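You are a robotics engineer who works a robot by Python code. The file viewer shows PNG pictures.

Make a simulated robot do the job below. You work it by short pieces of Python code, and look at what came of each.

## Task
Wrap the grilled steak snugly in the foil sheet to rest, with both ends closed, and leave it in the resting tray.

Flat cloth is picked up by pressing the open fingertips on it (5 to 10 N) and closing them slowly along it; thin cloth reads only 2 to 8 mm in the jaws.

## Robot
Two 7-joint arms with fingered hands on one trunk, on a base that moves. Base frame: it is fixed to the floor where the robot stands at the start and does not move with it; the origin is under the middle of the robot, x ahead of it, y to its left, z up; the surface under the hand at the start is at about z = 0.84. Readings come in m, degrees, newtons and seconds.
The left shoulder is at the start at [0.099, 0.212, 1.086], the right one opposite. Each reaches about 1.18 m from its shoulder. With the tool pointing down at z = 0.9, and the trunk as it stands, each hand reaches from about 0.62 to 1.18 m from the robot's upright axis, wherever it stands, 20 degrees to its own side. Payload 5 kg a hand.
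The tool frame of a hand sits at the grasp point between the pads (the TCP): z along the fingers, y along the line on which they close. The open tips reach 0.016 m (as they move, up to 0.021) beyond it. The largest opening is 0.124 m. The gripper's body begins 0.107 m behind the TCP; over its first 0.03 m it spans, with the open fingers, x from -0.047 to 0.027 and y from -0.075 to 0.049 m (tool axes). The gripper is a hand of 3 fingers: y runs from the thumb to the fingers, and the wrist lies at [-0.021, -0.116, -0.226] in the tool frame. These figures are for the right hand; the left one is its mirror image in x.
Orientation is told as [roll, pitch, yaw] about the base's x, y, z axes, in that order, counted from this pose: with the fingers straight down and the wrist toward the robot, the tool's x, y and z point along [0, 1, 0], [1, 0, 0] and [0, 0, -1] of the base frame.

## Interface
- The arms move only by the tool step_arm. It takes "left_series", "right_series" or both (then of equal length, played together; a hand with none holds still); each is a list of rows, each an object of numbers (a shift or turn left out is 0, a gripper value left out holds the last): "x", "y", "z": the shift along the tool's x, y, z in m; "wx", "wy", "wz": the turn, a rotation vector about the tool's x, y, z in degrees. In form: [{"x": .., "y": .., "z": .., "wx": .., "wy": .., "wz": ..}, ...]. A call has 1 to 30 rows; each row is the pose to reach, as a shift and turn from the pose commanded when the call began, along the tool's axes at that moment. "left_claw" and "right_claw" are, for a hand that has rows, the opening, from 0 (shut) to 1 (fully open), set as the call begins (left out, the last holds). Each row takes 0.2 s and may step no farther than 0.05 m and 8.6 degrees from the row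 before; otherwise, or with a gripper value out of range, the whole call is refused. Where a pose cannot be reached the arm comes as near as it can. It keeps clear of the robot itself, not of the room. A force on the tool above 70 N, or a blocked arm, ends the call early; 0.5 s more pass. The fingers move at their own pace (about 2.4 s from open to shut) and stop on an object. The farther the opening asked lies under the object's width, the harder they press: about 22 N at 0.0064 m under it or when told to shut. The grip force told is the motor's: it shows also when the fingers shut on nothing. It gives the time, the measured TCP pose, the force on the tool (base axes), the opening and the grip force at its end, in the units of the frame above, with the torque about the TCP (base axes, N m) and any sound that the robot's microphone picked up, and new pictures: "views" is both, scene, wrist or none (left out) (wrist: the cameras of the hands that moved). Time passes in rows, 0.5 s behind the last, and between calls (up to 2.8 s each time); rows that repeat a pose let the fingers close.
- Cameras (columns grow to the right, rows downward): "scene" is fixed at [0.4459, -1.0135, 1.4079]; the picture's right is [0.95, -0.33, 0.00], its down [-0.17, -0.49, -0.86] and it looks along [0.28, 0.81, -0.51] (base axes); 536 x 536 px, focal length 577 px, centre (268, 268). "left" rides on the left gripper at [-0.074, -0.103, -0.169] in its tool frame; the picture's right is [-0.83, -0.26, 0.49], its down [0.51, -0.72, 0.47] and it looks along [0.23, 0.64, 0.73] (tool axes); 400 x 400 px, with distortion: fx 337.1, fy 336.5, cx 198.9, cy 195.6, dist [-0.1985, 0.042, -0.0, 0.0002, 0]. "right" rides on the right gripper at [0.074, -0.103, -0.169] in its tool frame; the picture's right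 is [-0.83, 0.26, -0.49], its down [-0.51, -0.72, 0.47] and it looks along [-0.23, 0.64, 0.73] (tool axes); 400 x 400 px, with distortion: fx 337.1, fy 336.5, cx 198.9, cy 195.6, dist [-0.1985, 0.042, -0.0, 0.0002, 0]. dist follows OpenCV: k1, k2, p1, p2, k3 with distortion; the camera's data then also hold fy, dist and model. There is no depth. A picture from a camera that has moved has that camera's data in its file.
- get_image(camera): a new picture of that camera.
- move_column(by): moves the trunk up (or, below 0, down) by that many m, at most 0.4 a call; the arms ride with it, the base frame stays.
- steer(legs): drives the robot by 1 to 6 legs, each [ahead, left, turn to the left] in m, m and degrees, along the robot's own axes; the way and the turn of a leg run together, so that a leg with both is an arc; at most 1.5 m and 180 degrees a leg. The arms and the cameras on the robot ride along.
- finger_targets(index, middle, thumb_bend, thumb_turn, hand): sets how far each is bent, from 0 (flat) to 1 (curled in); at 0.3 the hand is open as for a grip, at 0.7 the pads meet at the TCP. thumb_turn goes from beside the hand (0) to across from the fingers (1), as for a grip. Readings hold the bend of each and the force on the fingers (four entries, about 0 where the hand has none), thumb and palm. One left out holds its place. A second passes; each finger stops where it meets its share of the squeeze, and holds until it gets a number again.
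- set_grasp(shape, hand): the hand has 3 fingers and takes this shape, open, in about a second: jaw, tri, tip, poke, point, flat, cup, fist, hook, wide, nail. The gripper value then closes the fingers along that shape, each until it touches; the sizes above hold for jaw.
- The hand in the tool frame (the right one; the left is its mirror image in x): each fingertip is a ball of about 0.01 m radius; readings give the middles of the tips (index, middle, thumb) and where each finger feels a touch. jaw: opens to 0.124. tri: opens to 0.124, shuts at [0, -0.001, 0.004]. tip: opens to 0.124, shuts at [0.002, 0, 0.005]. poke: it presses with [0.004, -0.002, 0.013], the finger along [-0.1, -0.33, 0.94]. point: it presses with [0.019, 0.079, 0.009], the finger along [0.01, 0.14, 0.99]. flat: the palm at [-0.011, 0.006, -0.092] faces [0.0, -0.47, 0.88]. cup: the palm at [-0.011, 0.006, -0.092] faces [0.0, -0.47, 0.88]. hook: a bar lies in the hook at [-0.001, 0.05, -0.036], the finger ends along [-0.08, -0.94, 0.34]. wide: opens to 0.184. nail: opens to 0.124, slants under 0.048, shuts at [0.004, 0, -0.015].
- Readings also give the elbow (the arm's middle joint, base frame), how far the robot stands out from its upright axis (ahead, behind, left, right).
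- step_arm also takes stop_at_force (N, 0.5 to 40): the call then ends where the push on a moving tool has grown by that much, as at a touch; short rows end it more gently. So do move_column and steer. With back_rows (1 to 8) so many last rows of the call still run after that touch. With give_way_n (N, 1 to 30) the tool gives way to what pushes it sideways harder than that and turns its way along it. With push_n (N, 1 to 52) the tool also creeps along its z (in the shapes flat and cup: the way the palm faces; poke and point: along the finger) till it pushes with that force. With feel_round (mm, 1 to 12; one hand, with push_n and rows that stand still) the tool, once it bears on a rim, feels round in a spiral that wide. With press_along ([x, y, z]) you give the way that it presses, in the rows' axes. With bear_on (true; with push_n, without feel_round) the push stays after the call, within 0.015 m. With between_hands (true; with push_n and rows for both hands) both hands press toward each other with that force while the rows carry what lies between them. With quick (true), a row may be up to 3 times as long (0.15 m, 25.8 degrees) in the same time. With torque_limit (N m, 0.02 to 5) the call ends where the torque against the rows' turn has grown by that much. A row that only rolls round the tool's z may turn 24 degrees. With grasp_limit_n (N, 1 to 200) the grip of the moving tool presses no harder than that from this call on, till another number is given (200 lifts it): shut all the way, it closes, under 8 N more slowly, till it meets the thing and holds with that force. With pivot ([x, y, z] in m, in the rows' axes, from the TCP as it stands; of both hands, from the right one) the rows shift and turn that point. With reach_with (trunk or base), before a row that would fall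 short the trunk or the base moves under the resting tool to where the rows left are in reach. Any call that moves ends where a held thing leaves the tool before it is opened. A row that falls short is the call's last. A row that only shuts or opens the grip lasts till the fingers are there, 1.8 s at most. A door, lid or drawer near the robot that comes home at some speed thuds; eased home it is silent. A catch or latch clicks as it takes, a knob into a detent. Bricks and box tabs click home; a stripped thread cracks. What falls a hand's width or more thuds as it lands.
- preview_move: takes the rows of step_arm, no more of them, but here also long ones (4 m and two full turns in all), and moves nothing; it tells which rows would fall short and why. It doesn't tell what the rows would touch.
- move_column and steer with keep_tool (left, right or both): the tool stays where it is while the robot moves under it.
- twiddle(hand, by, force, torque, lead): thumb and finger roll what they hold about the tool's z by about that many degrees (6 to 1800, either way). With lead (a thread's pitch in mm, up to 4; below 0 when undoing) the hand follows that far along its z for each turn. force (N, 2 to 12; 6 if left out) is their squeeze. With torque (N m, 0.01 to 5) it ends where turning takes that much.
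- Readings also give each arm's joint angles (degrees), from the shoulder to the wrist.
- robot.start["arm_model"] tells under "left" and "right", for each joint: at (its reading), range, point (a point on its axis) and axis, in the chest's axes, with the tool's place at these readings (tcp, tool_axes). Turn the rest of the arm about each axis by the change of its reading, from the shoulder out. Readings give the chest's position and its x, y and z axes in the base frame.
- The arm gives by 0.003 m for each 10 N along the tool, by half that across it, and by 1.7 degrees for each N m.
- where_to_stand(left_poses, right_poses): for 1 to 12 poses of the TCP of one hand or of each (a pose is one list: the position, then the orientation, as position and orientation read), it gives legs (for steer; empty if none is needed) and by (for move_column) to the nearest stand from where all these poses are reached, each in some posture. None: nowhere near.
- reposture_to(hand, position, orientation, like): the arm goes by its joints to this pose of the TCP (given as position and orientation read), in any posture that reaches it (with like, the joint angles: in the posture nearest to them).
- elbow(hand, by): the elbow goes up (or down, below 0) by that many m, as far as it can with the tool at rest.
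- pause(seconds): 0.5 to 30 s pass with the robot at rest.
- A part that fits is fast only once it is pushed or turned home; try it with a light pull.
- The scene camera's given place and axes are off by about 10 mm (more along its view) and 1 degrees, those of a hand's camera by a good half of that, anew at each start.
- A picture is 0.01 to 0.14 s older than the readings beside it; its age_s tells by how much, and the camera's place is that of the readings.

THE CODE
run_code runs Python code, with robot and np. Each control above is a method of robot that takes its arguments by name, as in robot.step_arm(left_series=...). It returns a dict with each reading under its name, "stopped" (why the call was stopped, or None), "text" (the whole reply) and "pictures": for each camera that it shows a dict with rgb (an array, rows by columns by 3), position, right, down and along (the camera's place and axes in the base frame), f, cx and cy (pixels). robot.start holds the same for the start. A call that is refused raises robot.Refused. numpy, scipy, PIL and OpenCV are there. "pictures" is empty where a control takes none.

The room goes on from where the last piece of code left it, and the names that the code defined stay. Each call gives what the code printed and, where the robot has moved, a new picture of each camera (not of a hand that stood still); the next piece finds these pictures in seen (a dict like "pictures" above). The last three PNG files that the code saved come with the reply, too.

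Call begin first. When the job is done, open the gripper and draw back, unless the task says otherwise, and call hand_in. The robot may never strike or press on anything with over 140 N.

Request:
begin()

```text
The code runs in /workdir/runs/start0.
time: 0.0
left_position: [0.6583, 0.1718, 1.0557]
left_orientation: [0.0, 0.0, -0.1]
left_wrist_force: [0.4, -0.6, -0.2]
left_torque: [0.0, -0.01, 0.02]
left_finger_gap: 0.1235
left_finger_force: 0.0
left_shape: jaw
left_bend: [0.3, 0.3, 0.3, 0.97]
left_finger forces: [0.1, 0.0, 0.1, 0.1, 0.0, 0.0]
left_fingertips: [[-0.0088, 0.0705, 0.0042], [0.0165, 0.0707, 0.0054], [0.0, -0.0719, 0.0013]]
left_joint angles: [108.0, 43.2, -38.8, 125.7, 61.5, -115.2, 58.4]
left_elbow: [0.4539, 0.5197, 0.9988]
right_position: [0.5839, -0.3728, 1.0917]
right_orientation: [0.0, 0.0, 0.0]
right_wrist_force: [-0.5, -0.4, -0.1]
right_torque: [0.02, -0.01, 0.02]
right_finger_gap: 0.1237
right_finger_force: 0.1
right_shape: jaw
right_bend: [0.3, 0.3, 0.3, 0.97]
right_finger forces: [0.0, 0.0, 0.0, 0.0, 0.0, 0.0]
right_fingertips: [[0.0088, 0.0707, 0.0043], [-0.0161, 0.0723, 0.0049], [0.0002, -0.0722, 0.0013]]
right_joint angles: [94.8, 70.4, -17.6, 127.6, -101.7, 105.0, -137.4]
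right_elbow: [0.2635, -0.6581, 1.0252]
trunk travel left (down, up): [-0.275, 0.288]
robot x, y, heading: [0.0008, -0.001, 0.1]
stands out: [0.754, 0.297, 0.616, 0.753]
chest position: [0.0836, 0.0008, 1.0977]
chest axes: [[0.8074, 0.0, -0.59], [0.0, 1.0, 0.0], [0.59, 0.0, 0.8074]]
at 0 s; pictures: scene, right, left
```

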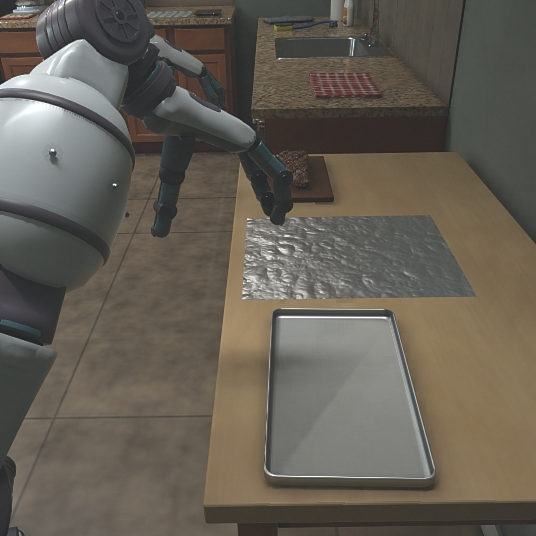

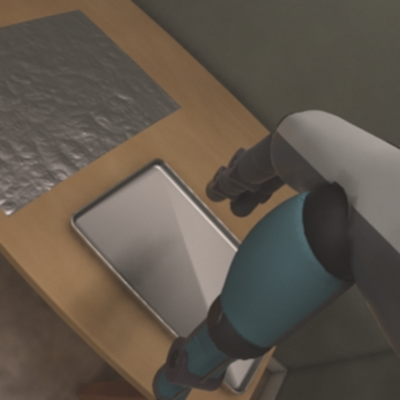

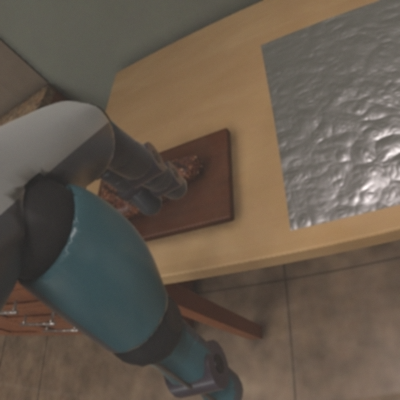

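```python
import numpy as np, cv2, json
from PIL import Image
S=robot.start
print(S.keys())
for k,v in S['pictures'].items():
    print(k,{a:(b if a!='rgb' else b.shape) for a,b in v.items()})
print(S['arm_model'])
def up(p,name,box=None,s=3):
    im=Image.fromarray(np.asarray(p['rgb']).astype(np.uint8))
    if box: im=im.crop(box)
    im=im.resize((int(im.width*s),int(im.height*s)),Image.BICUBIC); im.save(name)
up(S['pictures']['scene'],'a.png',(200,120,536,536),3)
up(S['pictures']['left'],'b.png',None,2.5)
up(S['pictures']['right'],'c.png',None,2.5)
```

```text
dict_keys(['stopped', 'text', 'time', 'left_position', 'left_orientation', 'left_wrist_force', 'left_torque', 'left_finger_gap', 'left_finger_force', 'left_shape', 'left_bend', 'left_finger forces', 'left_fingertips', 'left_joint angles', 'left_elbow', 'right_position', 'right_orientation', 'right_wrist_force', 'right_torque', 'right_finger_gap', 'right_finger_force', 'right_shape', 'right_bend', 'right_finger forces', 'right_fingertips', 'right_joint angles', 'right_elbow', 'trunk travel left (down, up)', 'robot x, y, heading', 'stands out', 'chest position', 'chest axes', 'pictures', 'arm_model'])
scene {'position': array([ 0.4459, -1.0135,  1.4079]), 'right': array([ 0.9452, -0.3265,  0.    ]), 'down': array([-0.1679, -0.4861, -0.8576]), 'along': array([ 0.28  ,  0.8106, -0.5142]), 'f': 576.9, 'cx': 268.0, 'cy': 268.0, 'age_s': 0.042, 'rgb': (536, 536, 3)}
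right {'position': array([ 0.4814, -0.2986,  1.2585]), 'right': array([ 0.2605, -0.8306,  0.4922]), 'down': array([-0.7214, -0.5063, -0.4726]), 'along': array([ 0.6418, -0.2319, -0.7311]), 'f': 337.1, 'cx': 198.9, 'cy': 195.6, 'fy': 336.5, 'dist': array([-0.1985,  0.042 , -0.    ,  0.0002,  0.    ]), 'model': 'radial', 'age_s': 0.022, 'rgb': (400, 400, 3)}
left {'position': array([0.554 , 0.098 , 1.2262]), 'right': array([-0.2595, -0.8307, -0.4927]), 'down': array([-0.7225,  0.5054, -0.4717]), 'along': array([ 0.6408,  0.2336, -0.7313]), 'f': 337.1, 'cx': 198.9, 'cy': 195.6, 'fy': 336.5, 'dist': array([-0.1985,  0.042 , -0.    ,  0.0002,  0.    ]), 'model': 'radial', 'age_s': 0.045, 'rgb': (400, 400, 3)}
{'left': {'at': [107.99, 43.19, -38.79, 125.73, 61.54, -115.16, 58.35], 'range': [[-66.0, 170.0], [-23.0, 147.0], [-147.0, 147.0], [2.0, 144.0], [-164.0, 164.0], [-115.0, 115.0], [-172.0, 172.0]], 'point': [[0.02, 0.1279, 0.0], [0.02, 0.2117, 0.0], [0.1195, 0.31, 0.0323], [0.3577, 0.5228, 0.1391], [0.3434, 0.4243, 0.2456], [0.2625, 0.1929, 0.4191], [0.3151, 0.1929, 0.4032]], 'axis': [[0.0, -1.0, 0.0], [-0.3089, 0.0, 0.9511], [-0.6934, -0.6844, -0.2252], [0.7009, -0.5683, -0.4311], [0.2693, 0.7705, -0.5778], [-0.2466, -0.5248, -0.8147], [-0.9571, -0.0001, 0.2897]], 'slides': [False, False, False, False, False, False, False], 'tcp': [0.489, 0.1716, 0.3054], 'tool_axes': [[-0.0001, 1.0, 0.0], [0.8074, 0.0001, 0.59], [0.59, 0.0, -0.8074]]}, 'right': {'at': [94.77, 70.36, -17.63, 127.56, -101.69, 104.97, -137.36], 'range': [[-66.0, 170.0], [-23.0, 147.0], [-147.0, 147.0], [2.0, 144.0], [-164.0, 164.0], [-115.0, 115.0], [-172.0, 172.0]], 'point': [[0.02, -0.128, 0.0], [0.02, -0.2117, 0.0], [0.0681, -0.3469, 0.004], [0.1876, -0.6587, 0.0483], [0.1957, -0.5907, 0.177], [0.1833,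 -0.3941, 0.4037], [0.2359, -0.3941, 0.3877]], 'axis': [[0.0, -1.0, 0.0], [0.0831, 0.0, -0.9965], [0.3349, -0.9418, 0.0279], [-0.9197, -0.3202, 0.2273], [-0.0415, 0.6548, 0.7547], [-0.196, 0.7353, -0.6488], [0.9572, -0.0003, -0.2895]], 'slides': [False, False, False, False, False, False, False], 'tcp': [0.4098, -0.3728, 0.29], 'tool_axes': [[0.0001, 1.0, -0.0005], [0.8072, 0.0002, 0.5902], [0.5902, -0.0005, -0.8072]]}}
at 0 s; pictures: a.png, b.png, c.png
```

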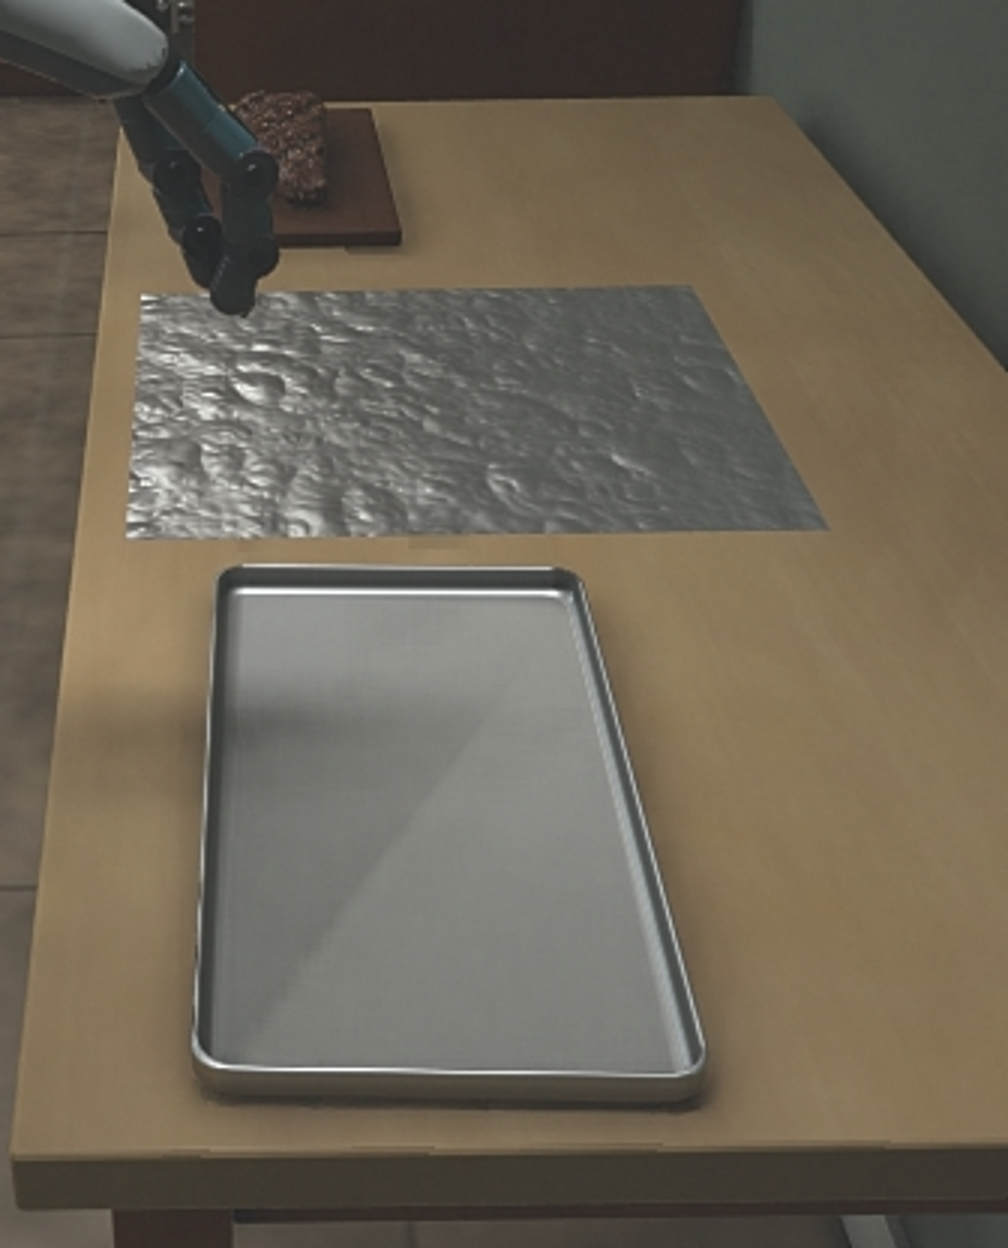

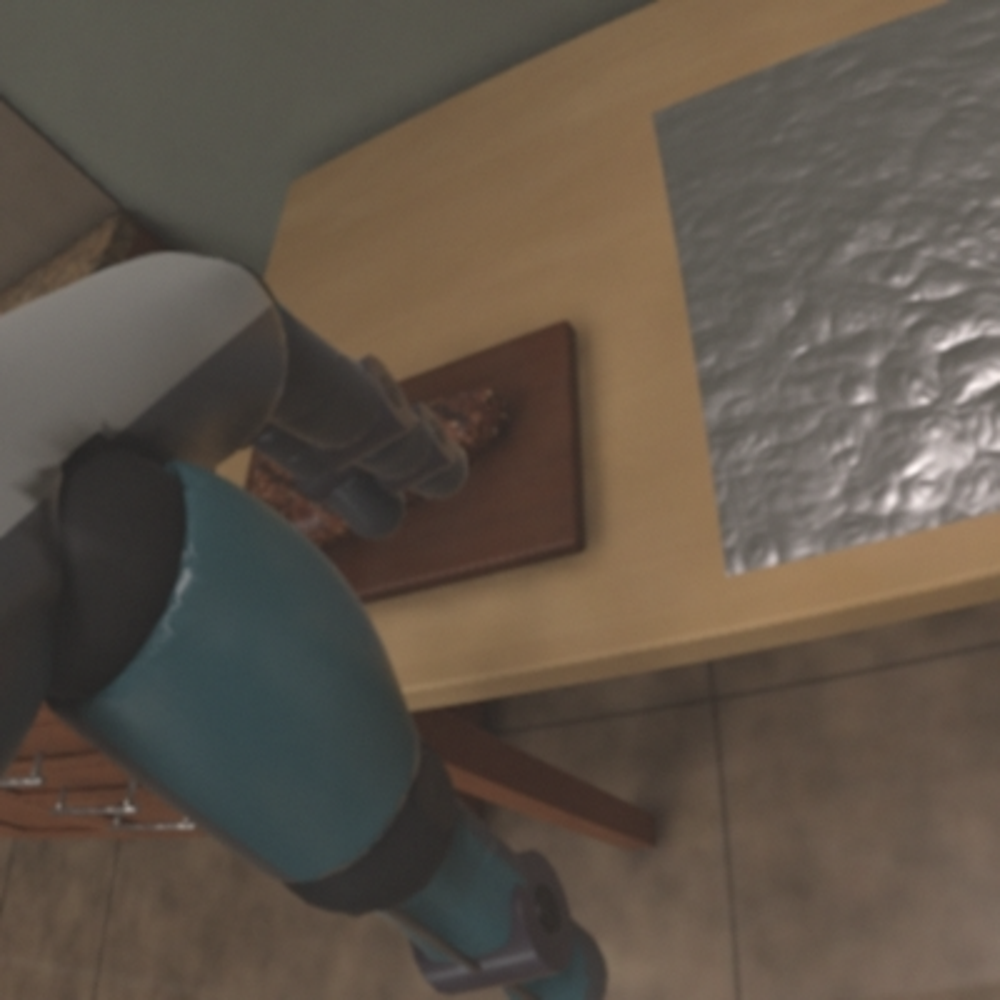

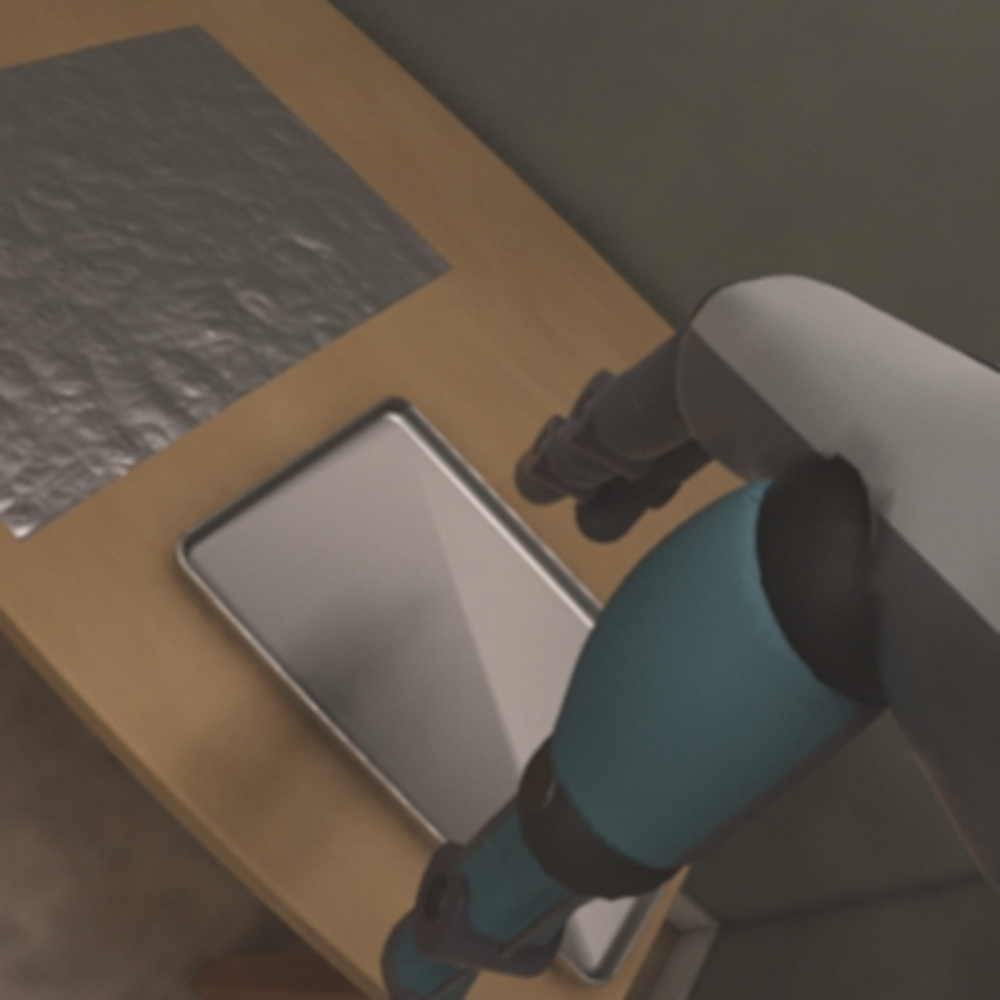

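```python
from scipy.spatial.transform import Rotation as Rot
np.set_printoptions(precision=4,suppress=True,linewidth=150)
def ray(p,u,v):
    if 'dist' in p:
        K=np.array([[p['f'],0,p['cx']],[0,p['fy'],p['cy']],[0,0,1]])
        x,y=cv2.undistortPoints(np.array([[[u,v]]],float),K,np.array(p['dist'],float))[0,0]
    else:
        x=(u-p['cx'])/p['f'];y=(v-p['cy'])/p['f']
    d=np.array(p['right'])*x+np.array(p['down'])*y+np.array(p['along'])
    return np.array(p['position']),d/np.linalg.norm(d)
def bp(p,u,v,z=0.84):
    o,d=ray(p,u,v); return o+d*(z-o[2])/d[2]
def proj(p,X):
    X=np.atleast_2d(X)-p['position']
    c=np.stack([X@p['right'],X@p['down'],X@p['along']],1)
    x=c[:,0]/c[:,2];y=c[:,1]/c[:,2]
    if 'dist' in p:
        r2=x*x+y*y;k=1+p['dist'][0]*r2+p['dist'][1]*r2*r2
        return np.stack([p['cx']+p['f']*x*k,p['cy']+p['fy']*y*k],1)
    return np.stack([p['cx']+p['f']*x,p['cy']+p['f']*y],1)
def tri(obs):
    A=np.zeros((3,3));b=np.zeros(3)
    for p,u,v in obs:
        o,d=ray(p,u,v);M=np.eye(3)-np.outer(d,d);A+=M;b+=M@o
    X=np.linalg.solve(A,b)
    return X,[np.round(proj(p,X)[0]-[u,v],1) for p,u,v in obs]
P0=S['pictures'];sc=P0['scene'];L=P0['left'];R=P0['right']
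def s3(u,v): return (200+u/3-.33,120+v/3-.33)
for n,uv in dict(f_nl=(141,295),f_fl=(692,285),f_fr=(830,530),f_nr=(125,538),t1=(217,568),t2=(582,568),t3=(708,1075),t4=(192,1070),tab_nr=(10,1157),tab_fl=(770,97),tabn=(100,290),b1=(401,243),b2=(372,115)).items():
    print(n,bp(sc,*s3(*uv)))
print('L')
for n,uv in dict(f_nl=(728,576),f_fl=(654,114),b_nr=(585,548),b_fr=(572,322),tab=(292,182),te1=(410,695),te2=(1000,565)).items():
    print(n,bp(L,uv[0]/2.5,uv[1]/2.5))
print('R')
for n,uv in dict(f_nr=(20,540),f_fr=(453,268),f_fl=(200,25),t1=(175,550),t2=(398,397),te1=(0,608),te2=(380,985)).items():
    print(n,bp(R,uv[0]/2.5,uv[1]/2.5))
print(tri([(sc,*s3(141,295)),(L,728/2.5,576/2.5)]))
print(tri([(sc,*s3(692,285)),(L,654/2.5,114/2.5),(R,200/2.5,25/2.5)]))
print(tri([(sc,*s3(830,530)),(R,453/2.5,268/2.5)]))
print(tri([(sc,*s3(125,538)),(R,20/2.5,540/2.5)]))
```

```text
f_nl [0.7811 0.103  0.84  ]
f_fl [ 1.1791 -0.0163  0.84  ]
f_fr [ 1.0718 -0.3308  0.84  ]
f_nr [ 0.6763 -0.2031  0.84  ]
t1 [ 0.7171 -0.2495  0.84  ]
t2 [ 0.9139 -0.3175  0.84  ]
t3 [ 0.7851 -0.6433  0.84  ]
t4 [ 0.5922 -0.5741  0.84  ]
tab_nr [ 0.5143 -0.5894  0.84  ]
tab_fl [1.48   0.3187 0.84  ]
tabn [0.7545 0.1212 0.84  ]
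b1 [1.0036 0.1252 0.84  ]
b2 [1.0989 0.3983 0.84  ]
L
f_nl [0.7611 0.1213 0.84  ]
f_fl [ 1.1451 -0.0073  0.84  ]
b_nr [0.8204 0.1843 0.84  ]
b_fr [0.9864 0.1309 0.84  ]
tab [1.4413 0.3261 0.84  ]
te1 [0.7908 0.3144 0.84  ]
te2 [0.6958 0.0086 0.84  ]
R
f_nr [ 0.6535 -0.2039  0.84  ]
f_fr [ 1.0251 -0.3335  0.84  ]
f_fl [ 1.1262 -0.0361  0.84  ]
t1 [ 0.6927 -0.2733  0.84  ]
t2 [ 0.8731 -0.3428  0.84  ]
te1 [ 0.6177 -0.2155  0.84  ]
te2 [ 0.5347 -0.4612  0.84  ]
(array([0.7788, 0.1222, 0.8261]), [array([-3.3,  2.1]), array([-3.2, -6. ])])
(array([ 1.1757, -0.0141,  0.8232]), [array([-2.9,  6.4]), array([-0.1, -1.5]), array([ 1.1, -5.9])])
(array([ 1.0613, -0.3339,  0.8302]), [array([-4.9,  6.6]), array([ 3.2, -6.1])])
(array([ 0.6669, -0.2018,  0.8351]), [array([-5.2,  2.9]), array([ 4.2, -7. ])])
at 0 s; pictures: none, as the robot has not moved
```

```python
R0=np.array([[0,1,0],[1,0,0],[0,0,-1]],float).T
def o2R(o): return Rot.from_euler('xyz',o,degrees=True).as_matrix()@R0
def R2o(R): return Rot.from_matrix(R@R0.T).as_euler('xyz',degrees=True)
st={'last':S}
cmd={h:(np.array(S[h+'_position']),o2R(S[h+'_orientation'])) for h in('left','right')}
def meas(h,r=None):
    r=r or st['last']; return np.array(r[h+'_position']),o2R(r[h+'_orientation'])
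def sync(h=None):
    for k in ([h] if h else ['left','right']): cmd[k]=meas(k)
def rep(r,hs=('left','right')):
    st['last']=r
    for h in hs:
        print(h,'p',r[h+'_position'],'o',r[h+'_orientation'],'F',r[h+'_wrist_force'],'gap',r[h+'_finger_gap'],'gf',r[h+'_finger_force'],'ff',r[h+'_finger forces'])
    if r['stopped']: print('STOPPED',r['stopped'])
    for l in r['text'].split('\n'):
        if any(w in l.lower() for w in('sound','short','heard','microph')): print('  !',l)
def interp(p0,Ra,p1,Rb,step=0.03,astep=6,n=None):
    rv=Rot.from_matrix(Ra.T@Rb).as_rotvec()
    n=n or max(1,int(np.ceil(max(np.linalg.norm(p1-p0)/step,np.degrees(np.linalg.norm(rv))/astep))))
    return [(p0+(p1-p0)*i/n,Ra@Rot.from_rotvec(rv*i/n).as_matrix()) for i in range(1,n+1)]
def rows(h,poses):
    p0,Ra=cmd[h];out=[]
    for p,Rb in poses:
        d=Ra.T@(p-p0);w=Rot.from_matrix(Ra.T@Rb).as_rotvec(degrees=True)
        out.append(dict(x=float(d[0]),y=float(d[1]),z=float(d[2]),wx=float(w[0]),wy=float(w[1]),wz=float(w[2])))
    return out
def play(paths,claw=None,quiet=False,**kw):
    n=max(len(v) for v in paths.values())
    paths={h:list(v)+[v[-1]]*(n-len(v)) for h,v in paths.items()}
    for i in range(0,n,30):
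        a=dict(kw)
        for h,v in paths.items():
            a[h+'_series']=rows(h,v[i:i+30])
            if claw and h in claw and i==0: a[h+'_claw']=claw[h]
        r=robot.step_arm(**a); st['last']=r
        for h,v in paths.items():
            cmd[h]=v[i:i+30][-1]
            if r['stopped'] or 'push_n' in kw or np.linalg.norm(meas(h)[0]-cmd[h][0])>0.012: sync(h)
        if r['stopped']: break
    if not quiet or r['stopped']: rep(r,list(paths))
    return r
def asR(o): 
    o=np.array(o,float); return o if o.shape==(3,3) else o2R(o)
def go(h,p=None,o=None,step=0.03,astep=6,claw=None,**kw):
    p0,Ra=cmd[h]
    p=p0 if p is None else np.array(p,float);Rb=Ra if o is None else asR(o)
    return play({h:interp(p0,Ra,p,Rb,step,astep)},claw=None if claw is None else {h:claw},**kw)
def prev(h,p,o):
    p0,Ra=cmd[h]
    r=robot.preview_move(**{h+'_series':rows(h,[(np.array(p,float),asR(o))])})
    return r['text']
print(prev('left',[0.76,0.42,1.02],[0,0,-18]))
r=go('left',[0.76,0.42,1.02],[0,0,-18],views='both')
print(r['text'])
up(r['pictures']['left'],'b.png',None,2.5)
V=[r['pictures']]
```

```text
every row is in reach
left fingertips at the last pose, as now bent (base frame): [[0.824, 0.39, 1.016], [0.832, 0.413, 1.015], [0.691, 0.442, 1.018]]
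left p [0.7593, 0.4205, 1.0208] o [-0.2, -0.1, -18.0] F [-0.6, -1.1, 0.3] gap 0.1236 gf 0.0 ff [0.0, 0.0, 0.0, 0.0, 0.1, 0.0]
time: 2.5
left_position: [0.7593, 0.4205, 1.0208]
left_orientation: [-0.2, -0.1, -18.0]
left_wrist_force: [-0.6, -1.1, 0.3]
left_torque: [0.02, 0.02, 0.0]
left_finger_gap: 0.1236
left_finger_force: 0.0
left_shape: jaw
left_bend: [0.3, 0.3, 0.3, 0.97]
left_finger forces: [0.0, 0.0, 0.0, 0.0, 0.1, 0.0]
left_fingertips: [[-0.0088, 0.0705, 0.0042], [0.0165, 0.0707, 0.0054], [0.0, -0.0719, 0.0013]]
left_joint angles: [102.9, 66.0, -39.1, 101.7, 78.6, -84.0, 10.8]
left_elbow: [0.3084, 0.6375, 1.0245]
right_position: [0.584, -0.3725, 1.0918]
right_orientation: [0.0, 0.0, 0.0]
right_wrist_force: [0.0, -0.1, 0.5]
right_torque: [0.03, -0.02, 0.01]
right_finger_gap: 0.1239
right_finger_force: 0.1
right_shape: jaw
right_bend: [0.3, 0.3, 0.3, 0.97]
right_finger forces: [0.0, 0.0, 0.0, 0.1, 0.0, 0.1]
right_fingertips: [[0.0088, 0.0707, 0.0043], [-0.0161, 0.0723, 0.0049], [0.0002, -0.0722, 0.0013]]
right_joint angles: [95.1, 70.3, -17.6, 127.5, -101.6, 105.2, -137.4]
right_elbow: [0.2652, -0.658, 1.0232]
left joints allow a turn about the tool's z of: [170.0, -170.0]
trunk travel left (down, up): [-0.275, 0.288]
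robot x, y, heading: [0.0008, -0.001, 0.1]
stands out: [0.859, 0.297, 0.73, 0.752]
chest position: [0.0832, -0.0009, 1.0969]
chest axes: [[0.8065, -0.0001, -0.5912], [0.0, 1.0, -0.0002], [0.5912, 0.0002, 0.8065]]
at 2 s; pictures: scene, left, b.png
```

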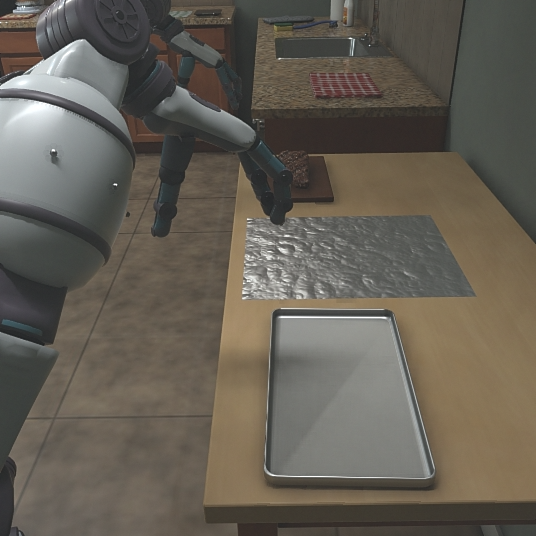

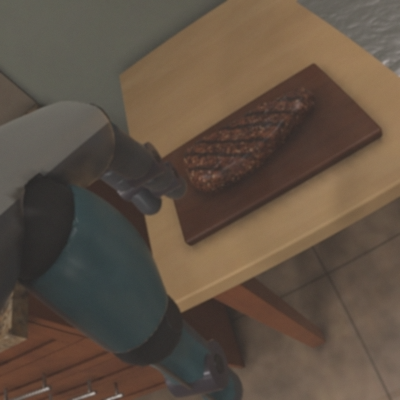

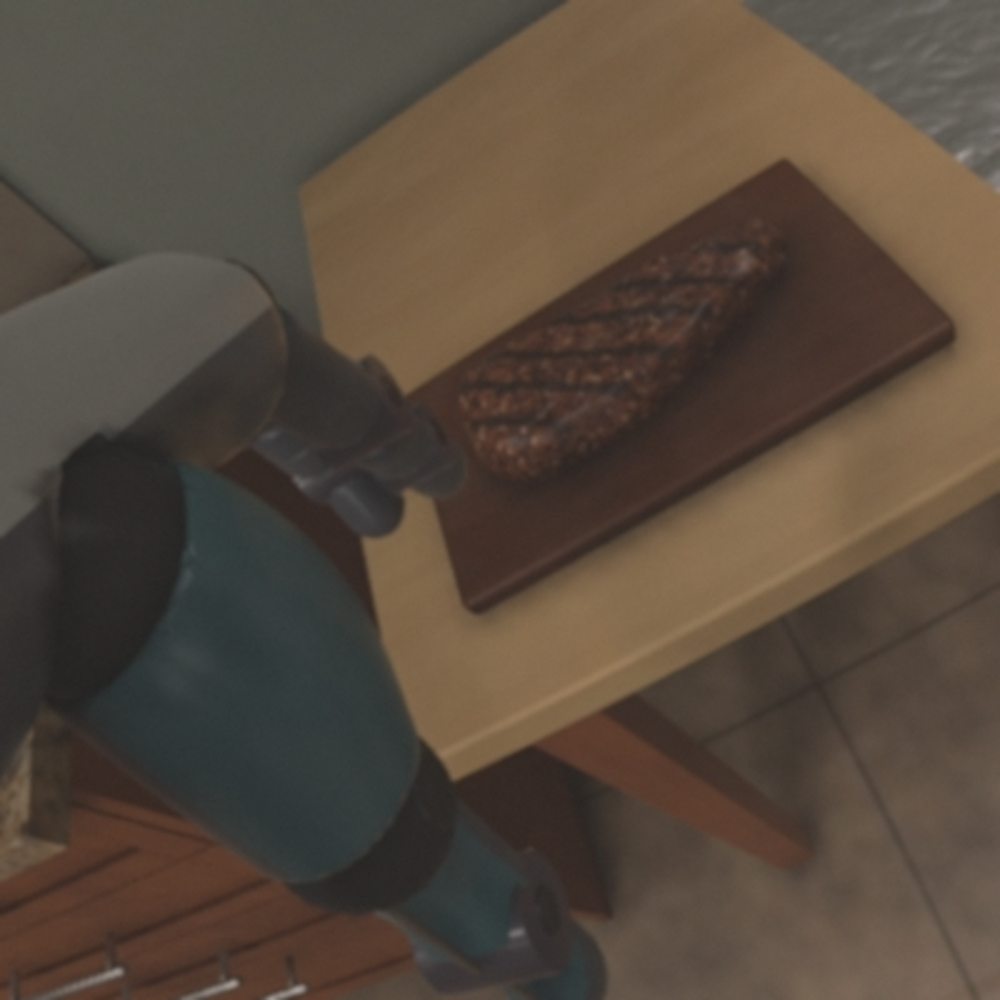

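```python
TH=-18.0
def Rz(a): return Rot.from_euler('z',a,degrees=True).as_matrix()
T=Rz(TH)
def W(u,v,z): return T@np.array([u,v,z],float)
def U(p): return T.T@np.array(p,float)
def ortho(p,name,z=0.84,ur=(0.62,1.16),vr=(-0.05,0.4),s=1800,grid=0.05,pts=(),gain=1.0):
    us=np.arange(ur[1],ur[0],-1/s);vs=np.arange(vr[1],vr[0],-1/s)
    vv,uu=np.meshgrid(vs,us)
    X=np.stack([uu.ravel(),vv.ravel(),np.full(uu.size,z)],1)@T.T
    q=proj(p,X).astype(np.float32).reshape(uu.shape+(2,))
    im=cv2.remap(np.ascontiguousarray(p['rgb']).astype(np.uint8),q[...,0],q[...,1],cv2.INTER_CUBIC)
    im=np.clip(im*gain,0,255).astype(np.uint8)
    ov=im.copy()
    for u in np.arange(np.ceil(ur[0]/grid)*grid,ur[1],grid):
        y=int((ur[1]-u)*s);cv2.line(ov,(0,y),(im.shape[1],y),(0,255,255),1);cv2.putText(im,'%.2f'%u,(2,y-2),0,0.45,(255,255,0),1)
    for v in np.arange(np.ceil(vr[0]/grid)*grid,vr[1],grid):
        x=int((vr[1]-v)*s);cv2.line(ov,(x,0),(x,im.shape[0]),(0,255,255),1);cv2.putText(im,'%.2f'%v,(x+2,12),0,0.45,(255,255,0),1)
    im=cv2.addWeighted(im,0.75,ov,0.25,0)
    for (u,v) in pts: cv2.circle(im,(int((vr[1]-v)*s),int((ur[1]-u)*s)),4,(255,0,0),-1)
    if name: Image.fromarray(im).save(name)
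    return im
L1=V[0]['left']
print(tri([(L,585/2.5,545/2.5),(L1,953/2.5,335/2.5)]))
print(tri([(L,570/2.5,322/2.5),(L1,785/2.5,159/2.5)]))
print(tri([(L,292/2.5,182/2.5),(L1,300/2.5,188/2.5)]))
ortho(L1,'a.png',0.87,(0.65,1.0),(0.35,0.8),gain=1.5)
ortho(sc,'b.png',0.835,(0.6,1.2),(-0.45,0.8),s=900,gain=1.3)
```

```text
(array([0.8227, 0.1831, 0.8421]), [array([-0.4, -1.1]), array([0.7, 1.1])])
(array([0.9785, 0.1311, 0.8508]), [array([-0.6, -1.1]), array([0.8, 1.1])])
(array([1.441 , 0.326 , 0.8405]), [array([-0.1, -0.1]), array([0.1, 0.1])])
at 2 s; pictures: a.png, b.png
```

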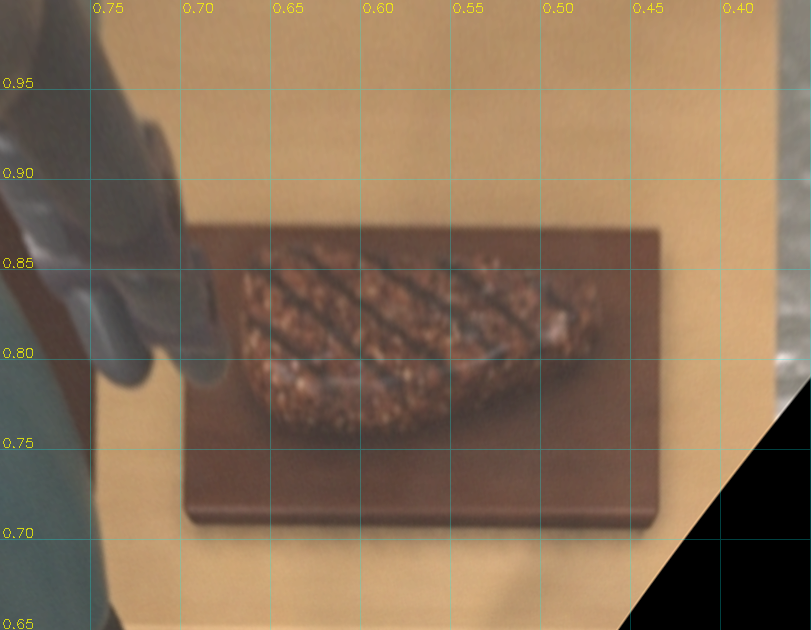

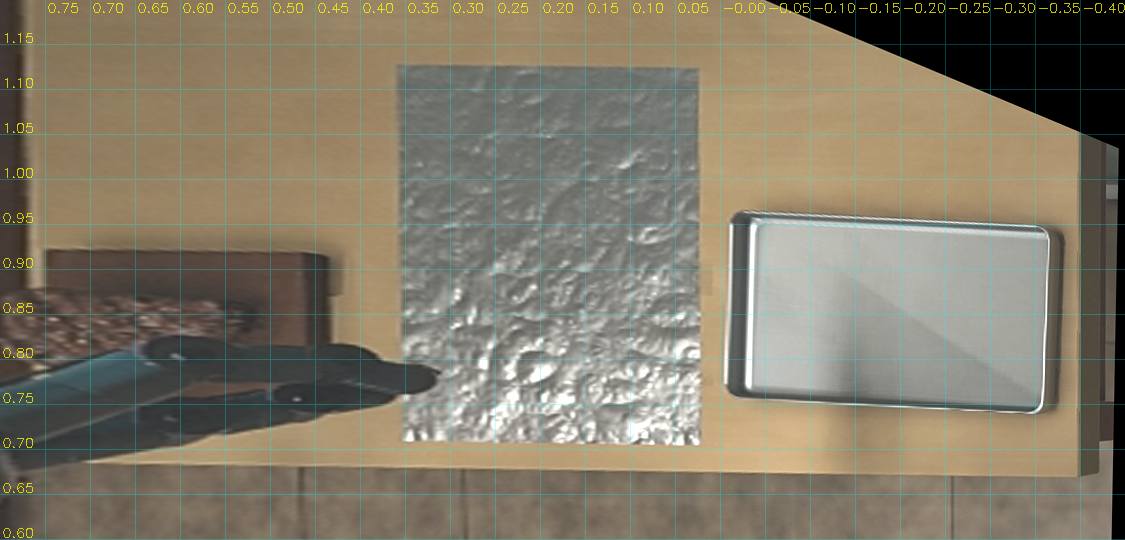

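```python
r=go('left',[0.70,0.28,1.06],[0,0,-10])
tgt=W(0.02,0.19,0)
r=robot.steer(legs=[[float(tgt[0]),float(tgt[1]),0],[0,0,-18]]); rep(r); sync()
print(r['robot x, y, heading'],U([*r['robot x, y, heading'][:2],0]))
def TO(roll=0,pitch=0,yaw=0): return T@o2R([roll,pitch,yaw])
def pics(cams=('scene','left','right')):
    out={}
    for c in cams:
        r=robot.get_image(camera=c); out[c]=r['pictures'][c]
    return out
V.append(pics())
for h in('left','right'): print(h,U(cmd[h][0]))
```

```text
left p [0.6991, 0.2799, 1.0614] o [0.0, -0.2, -10.0] F [0.7, -1.3, -0.2] gap 0.1236 gf 0.0 ff [0.1, 0.0, 0.1, 0.1, 0.1, 0.0]
left p [0.8271, 0.2281, 1.06] o [-0.2, -0.1, -27.9] F [-0.9, -0.6, 0.5] gap 0.1236 gf 0.0 ff [0.0, 0.1, 0.0, 0.0, 0.0, 0.0]
right p [0.5202, -0.3571, 1.0898] o [0.0, 0.0, -17.8] F [0.0, 0.5, 0.8] gap 0.1239 gf 0.1 ff [0.1, 0.0, 0.0, 0.0, 0.0, 0.1]
[0.0766, 0.175, -17.8] [0.0188 0.1901 0.    ]
left [0.7161 0.4725 1.06  ]
right [ 0.6051 -0.1789  1.0898]
at 8 s; pictures: scene, right, left
```

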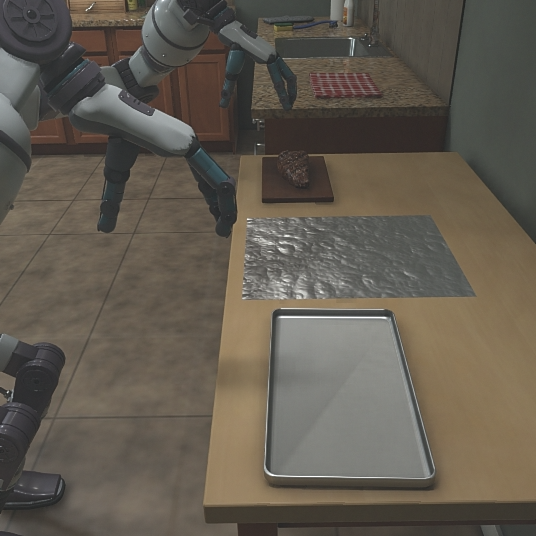

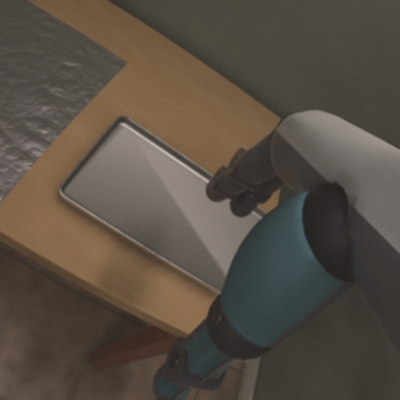

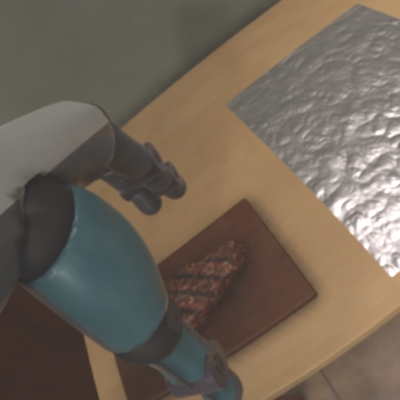

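```python
def go2(pl,ol,pr,orr,step=0.03,astep=6,claw=None,**kw):
    a=interp(*cmd['left'],np.array(pl),ol,step,astep);b=interp(*cmd['right'],np.array(pr),orr,step,astep)
    n=max(len(a),len(b))
    return play({'left':interp(*cmd['left'],np.array(pl),ol,n=n),'right':interp(*cmd['right'],np.array(pr),orr,n=n)},claw=claw,**kw)
r=go2(W(0.72,0.42,1.12),TO(0,0,-10),W(0.72,-0.04,1.12),TO(0,0,10))
V.append(pics())
up(V[-1]['left'],'a.png',None,2.5);up(V[-1]['right'],'b.png',None,2.5);up(V[-1]['scene'],'c.png',None,2)
```

```text
left p [0.8167, 0.1764, 1.1195] o [-0.3, -0.1, -27.9] F [-0.4, -0.3, 0.1] gap 0.1236 gf 0.0 ff [0.0, 0.1, 0.1, 0.0, 0.0, 0.0]
right p [0.6734, -0.2614, 1.1207] o [-0.2, -0.1, -8.1] F [0.4, 0.9, 0.1] gap 0.1239 gf 0.0 ff [0.0, 0.0, 0.1, 0.0, 0.0, 0.0]
at 10 s; pictures: scene, right, left, a.png, b.png, c.png
```

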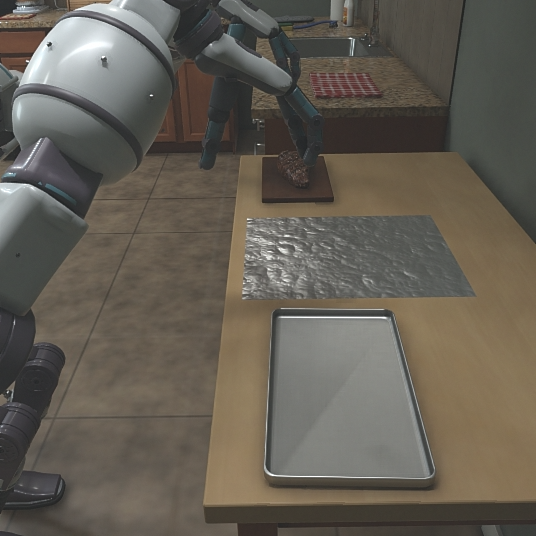

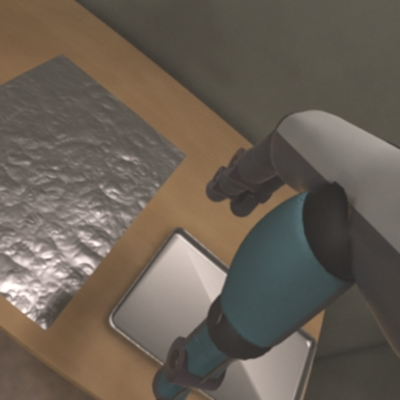

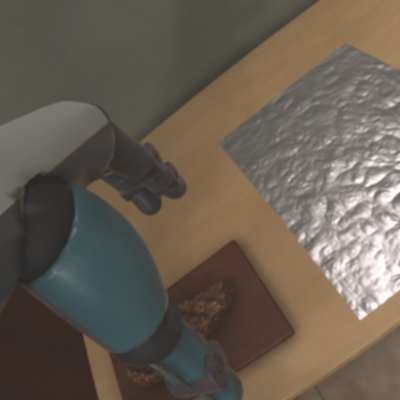

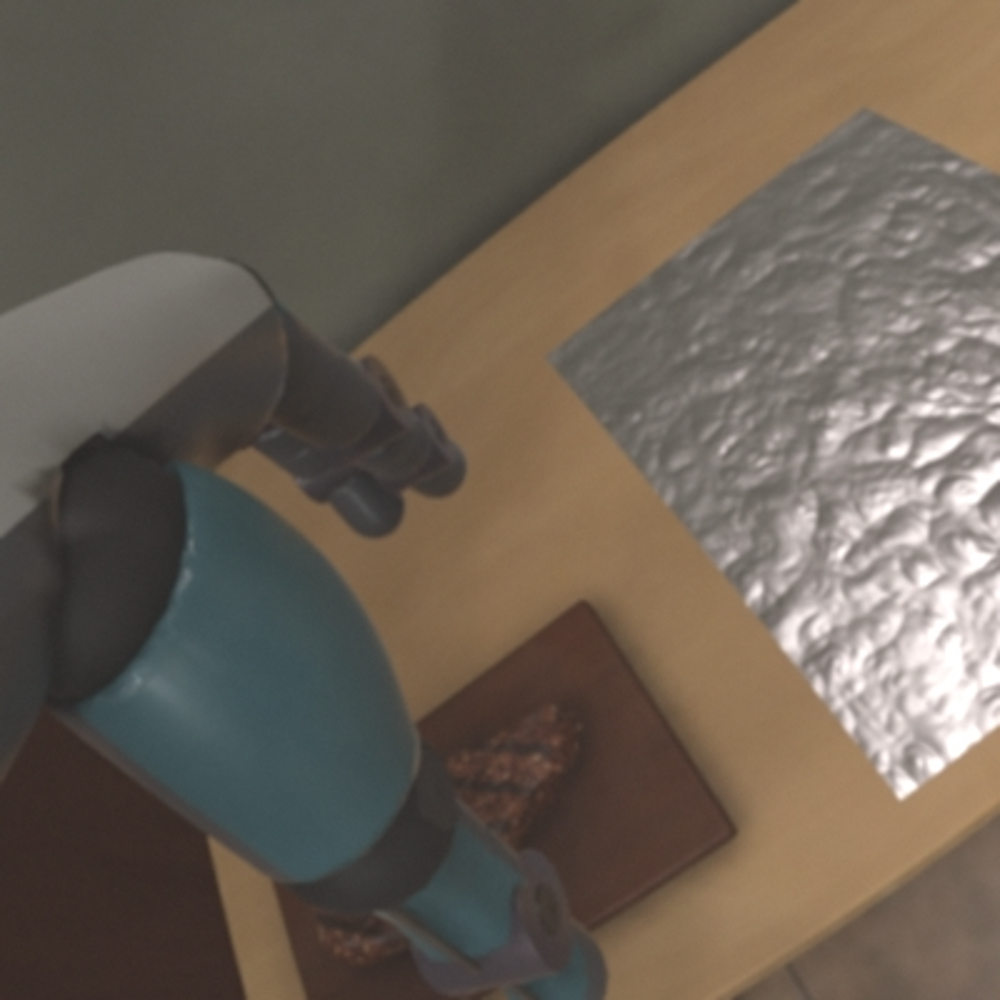

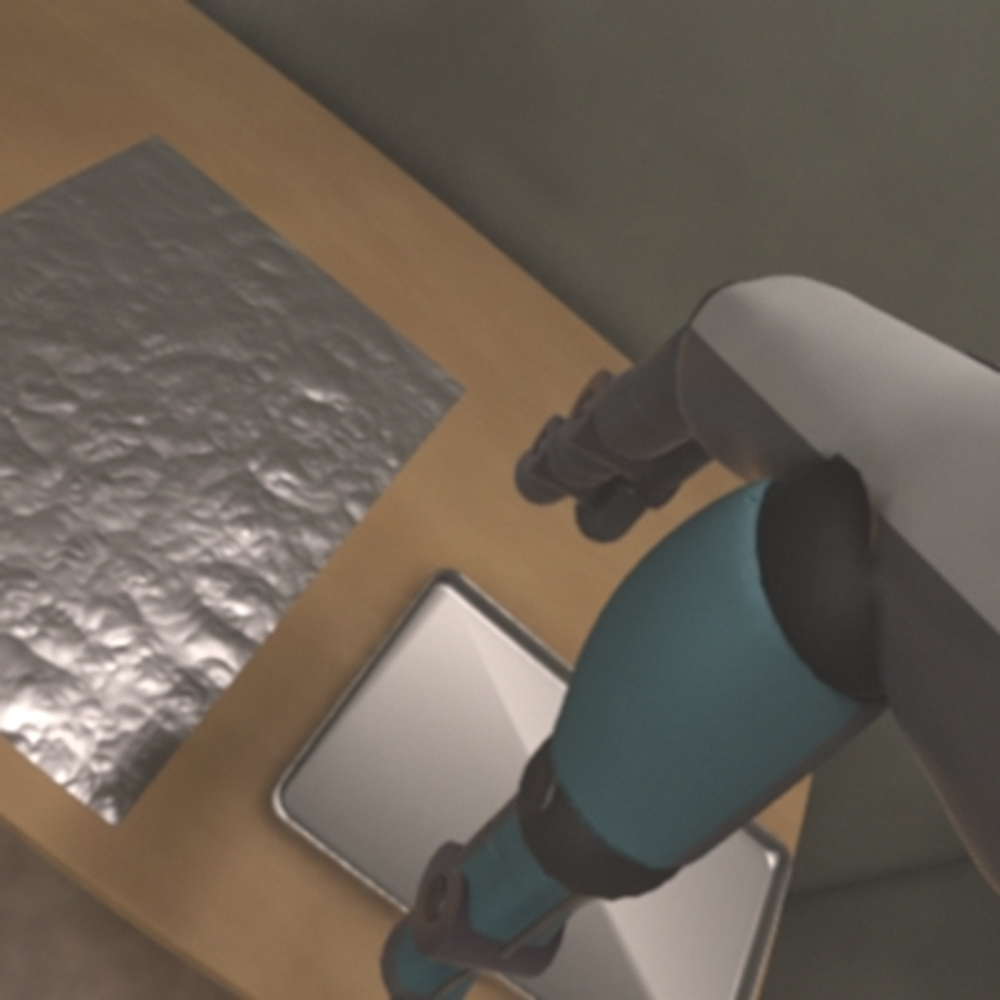

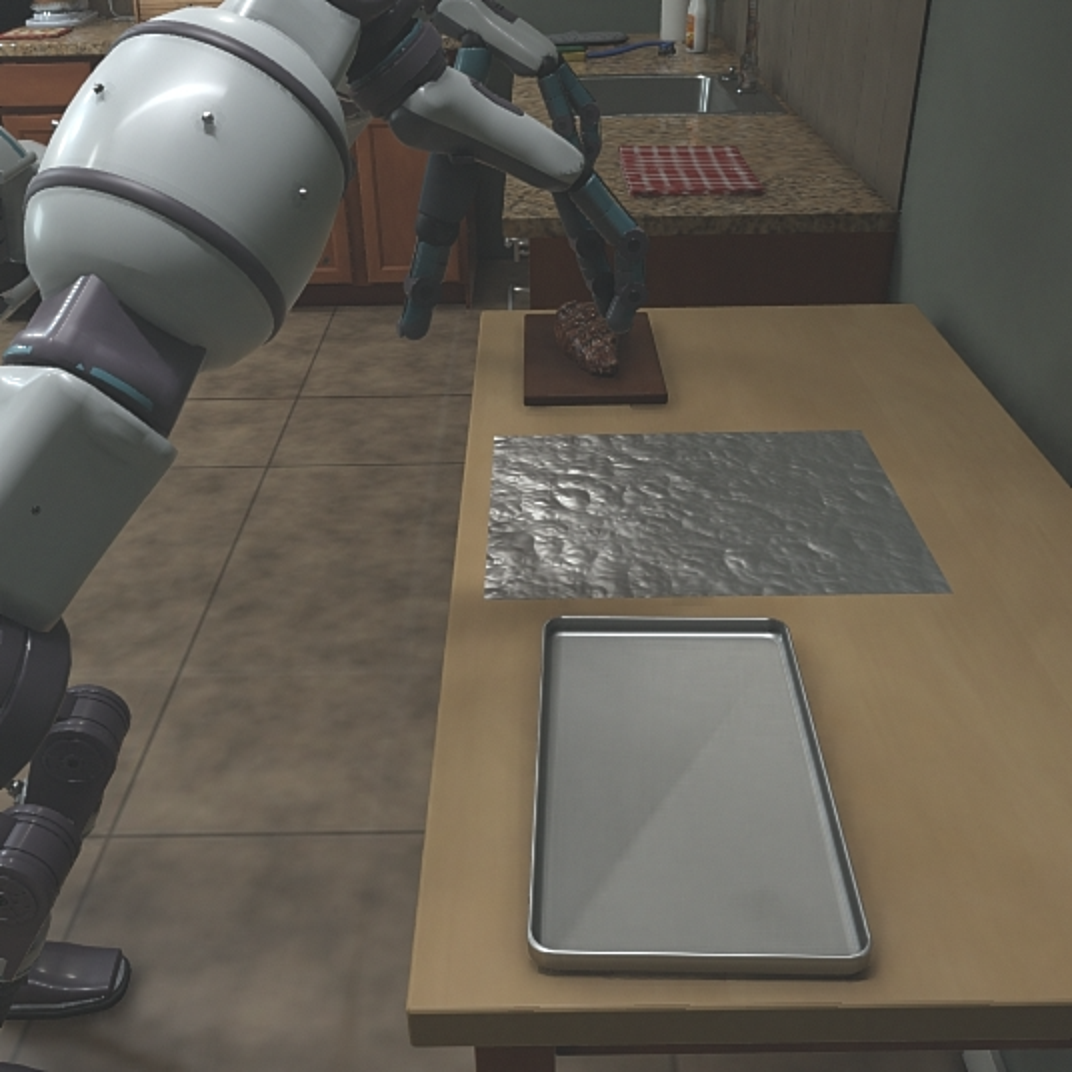

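```python
r=go2(W(0.86,0.40,1.08),TO(0,0,-55),W(0.86,-0.02,1.08),TO(0,0,55),claw={'right':0})
V.append(pics())
up(V[-1]['left'],'a.png',None,2.5);up(V[-1]['right'],'b.png',None,2.5)
print(r['left_joint angles'],r['right_joint angles'])
r=go('right',W(1.03,-0.06,0.89),TO(0,0,20))
r=go('right',W(1.03,-0.06,0.835),step=0.004,stop_at_force=3)
print(r['right_fingertips'])
touch1=(r,pics(('scene','right')))
up(touch1[1]['scene'],'c.png',(330,200,536,400),5)
```

```text
left p [0.9106, 0.1325, 1.0918] o [0.0, 0.1, -61.8] F [-0.3, -0.6, 0.4] gap 0.1236 gf 0.1 ff [0.0, 0.0, 0.1, 0.1, 0.0, 0.0]
right p [0.7617, -0.2762, 1.0958] o [0.0, 0.1, 20.4] F [-0.9, -0.4, -0.3] gap 0.072 gf 0.0 ff [0.0, 0.0, 0.0, 0.1, 0.1, 0.0]
  ! right hand out of reach, approached as far as the arm can: row 6 (row 6: joint 7 at its end (1 is at the shoulder); short by 0.017 m and 5.0 degrees)
[115.4, 43.1, -43.3, 92.9, 82.4, -92.2, -0.3] [127.5, 51.6, -62.1, 97.0, -90.5, 81.9, -172.5]
right p [0.9631, -0.3746, 0.8891] o [-0.1, 0.0, 2.0] F [0.2, 0.7, 0.8] gap 0.0 gf 22.0 ff [0.1, 0.1, 0.1, 0.1, 0.1, 0.1]
right p [0.9624, -0.3742, 0.8562] o [-0.1, 0.0, 2.0] F [0.3, -0.7, -0.3] gap 0.0 gf 21.7 ff [0.1, 0.1, 0.0, 0.1, 0.0, 0.1]
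STOPPED stopped in row 11 (right hand): the force on the tool changed by as much as was asked; the commanded pose now lies on the row's line, as far along as the tool got
[[0.0067, 0.0062, 0.0054], [-0.0161, 0.0015, 0.0027], [-0.0005, -0.0068, 0.0019]]
at 19 s; pictures: scene, right, left, a.png, b.png, c.png
```

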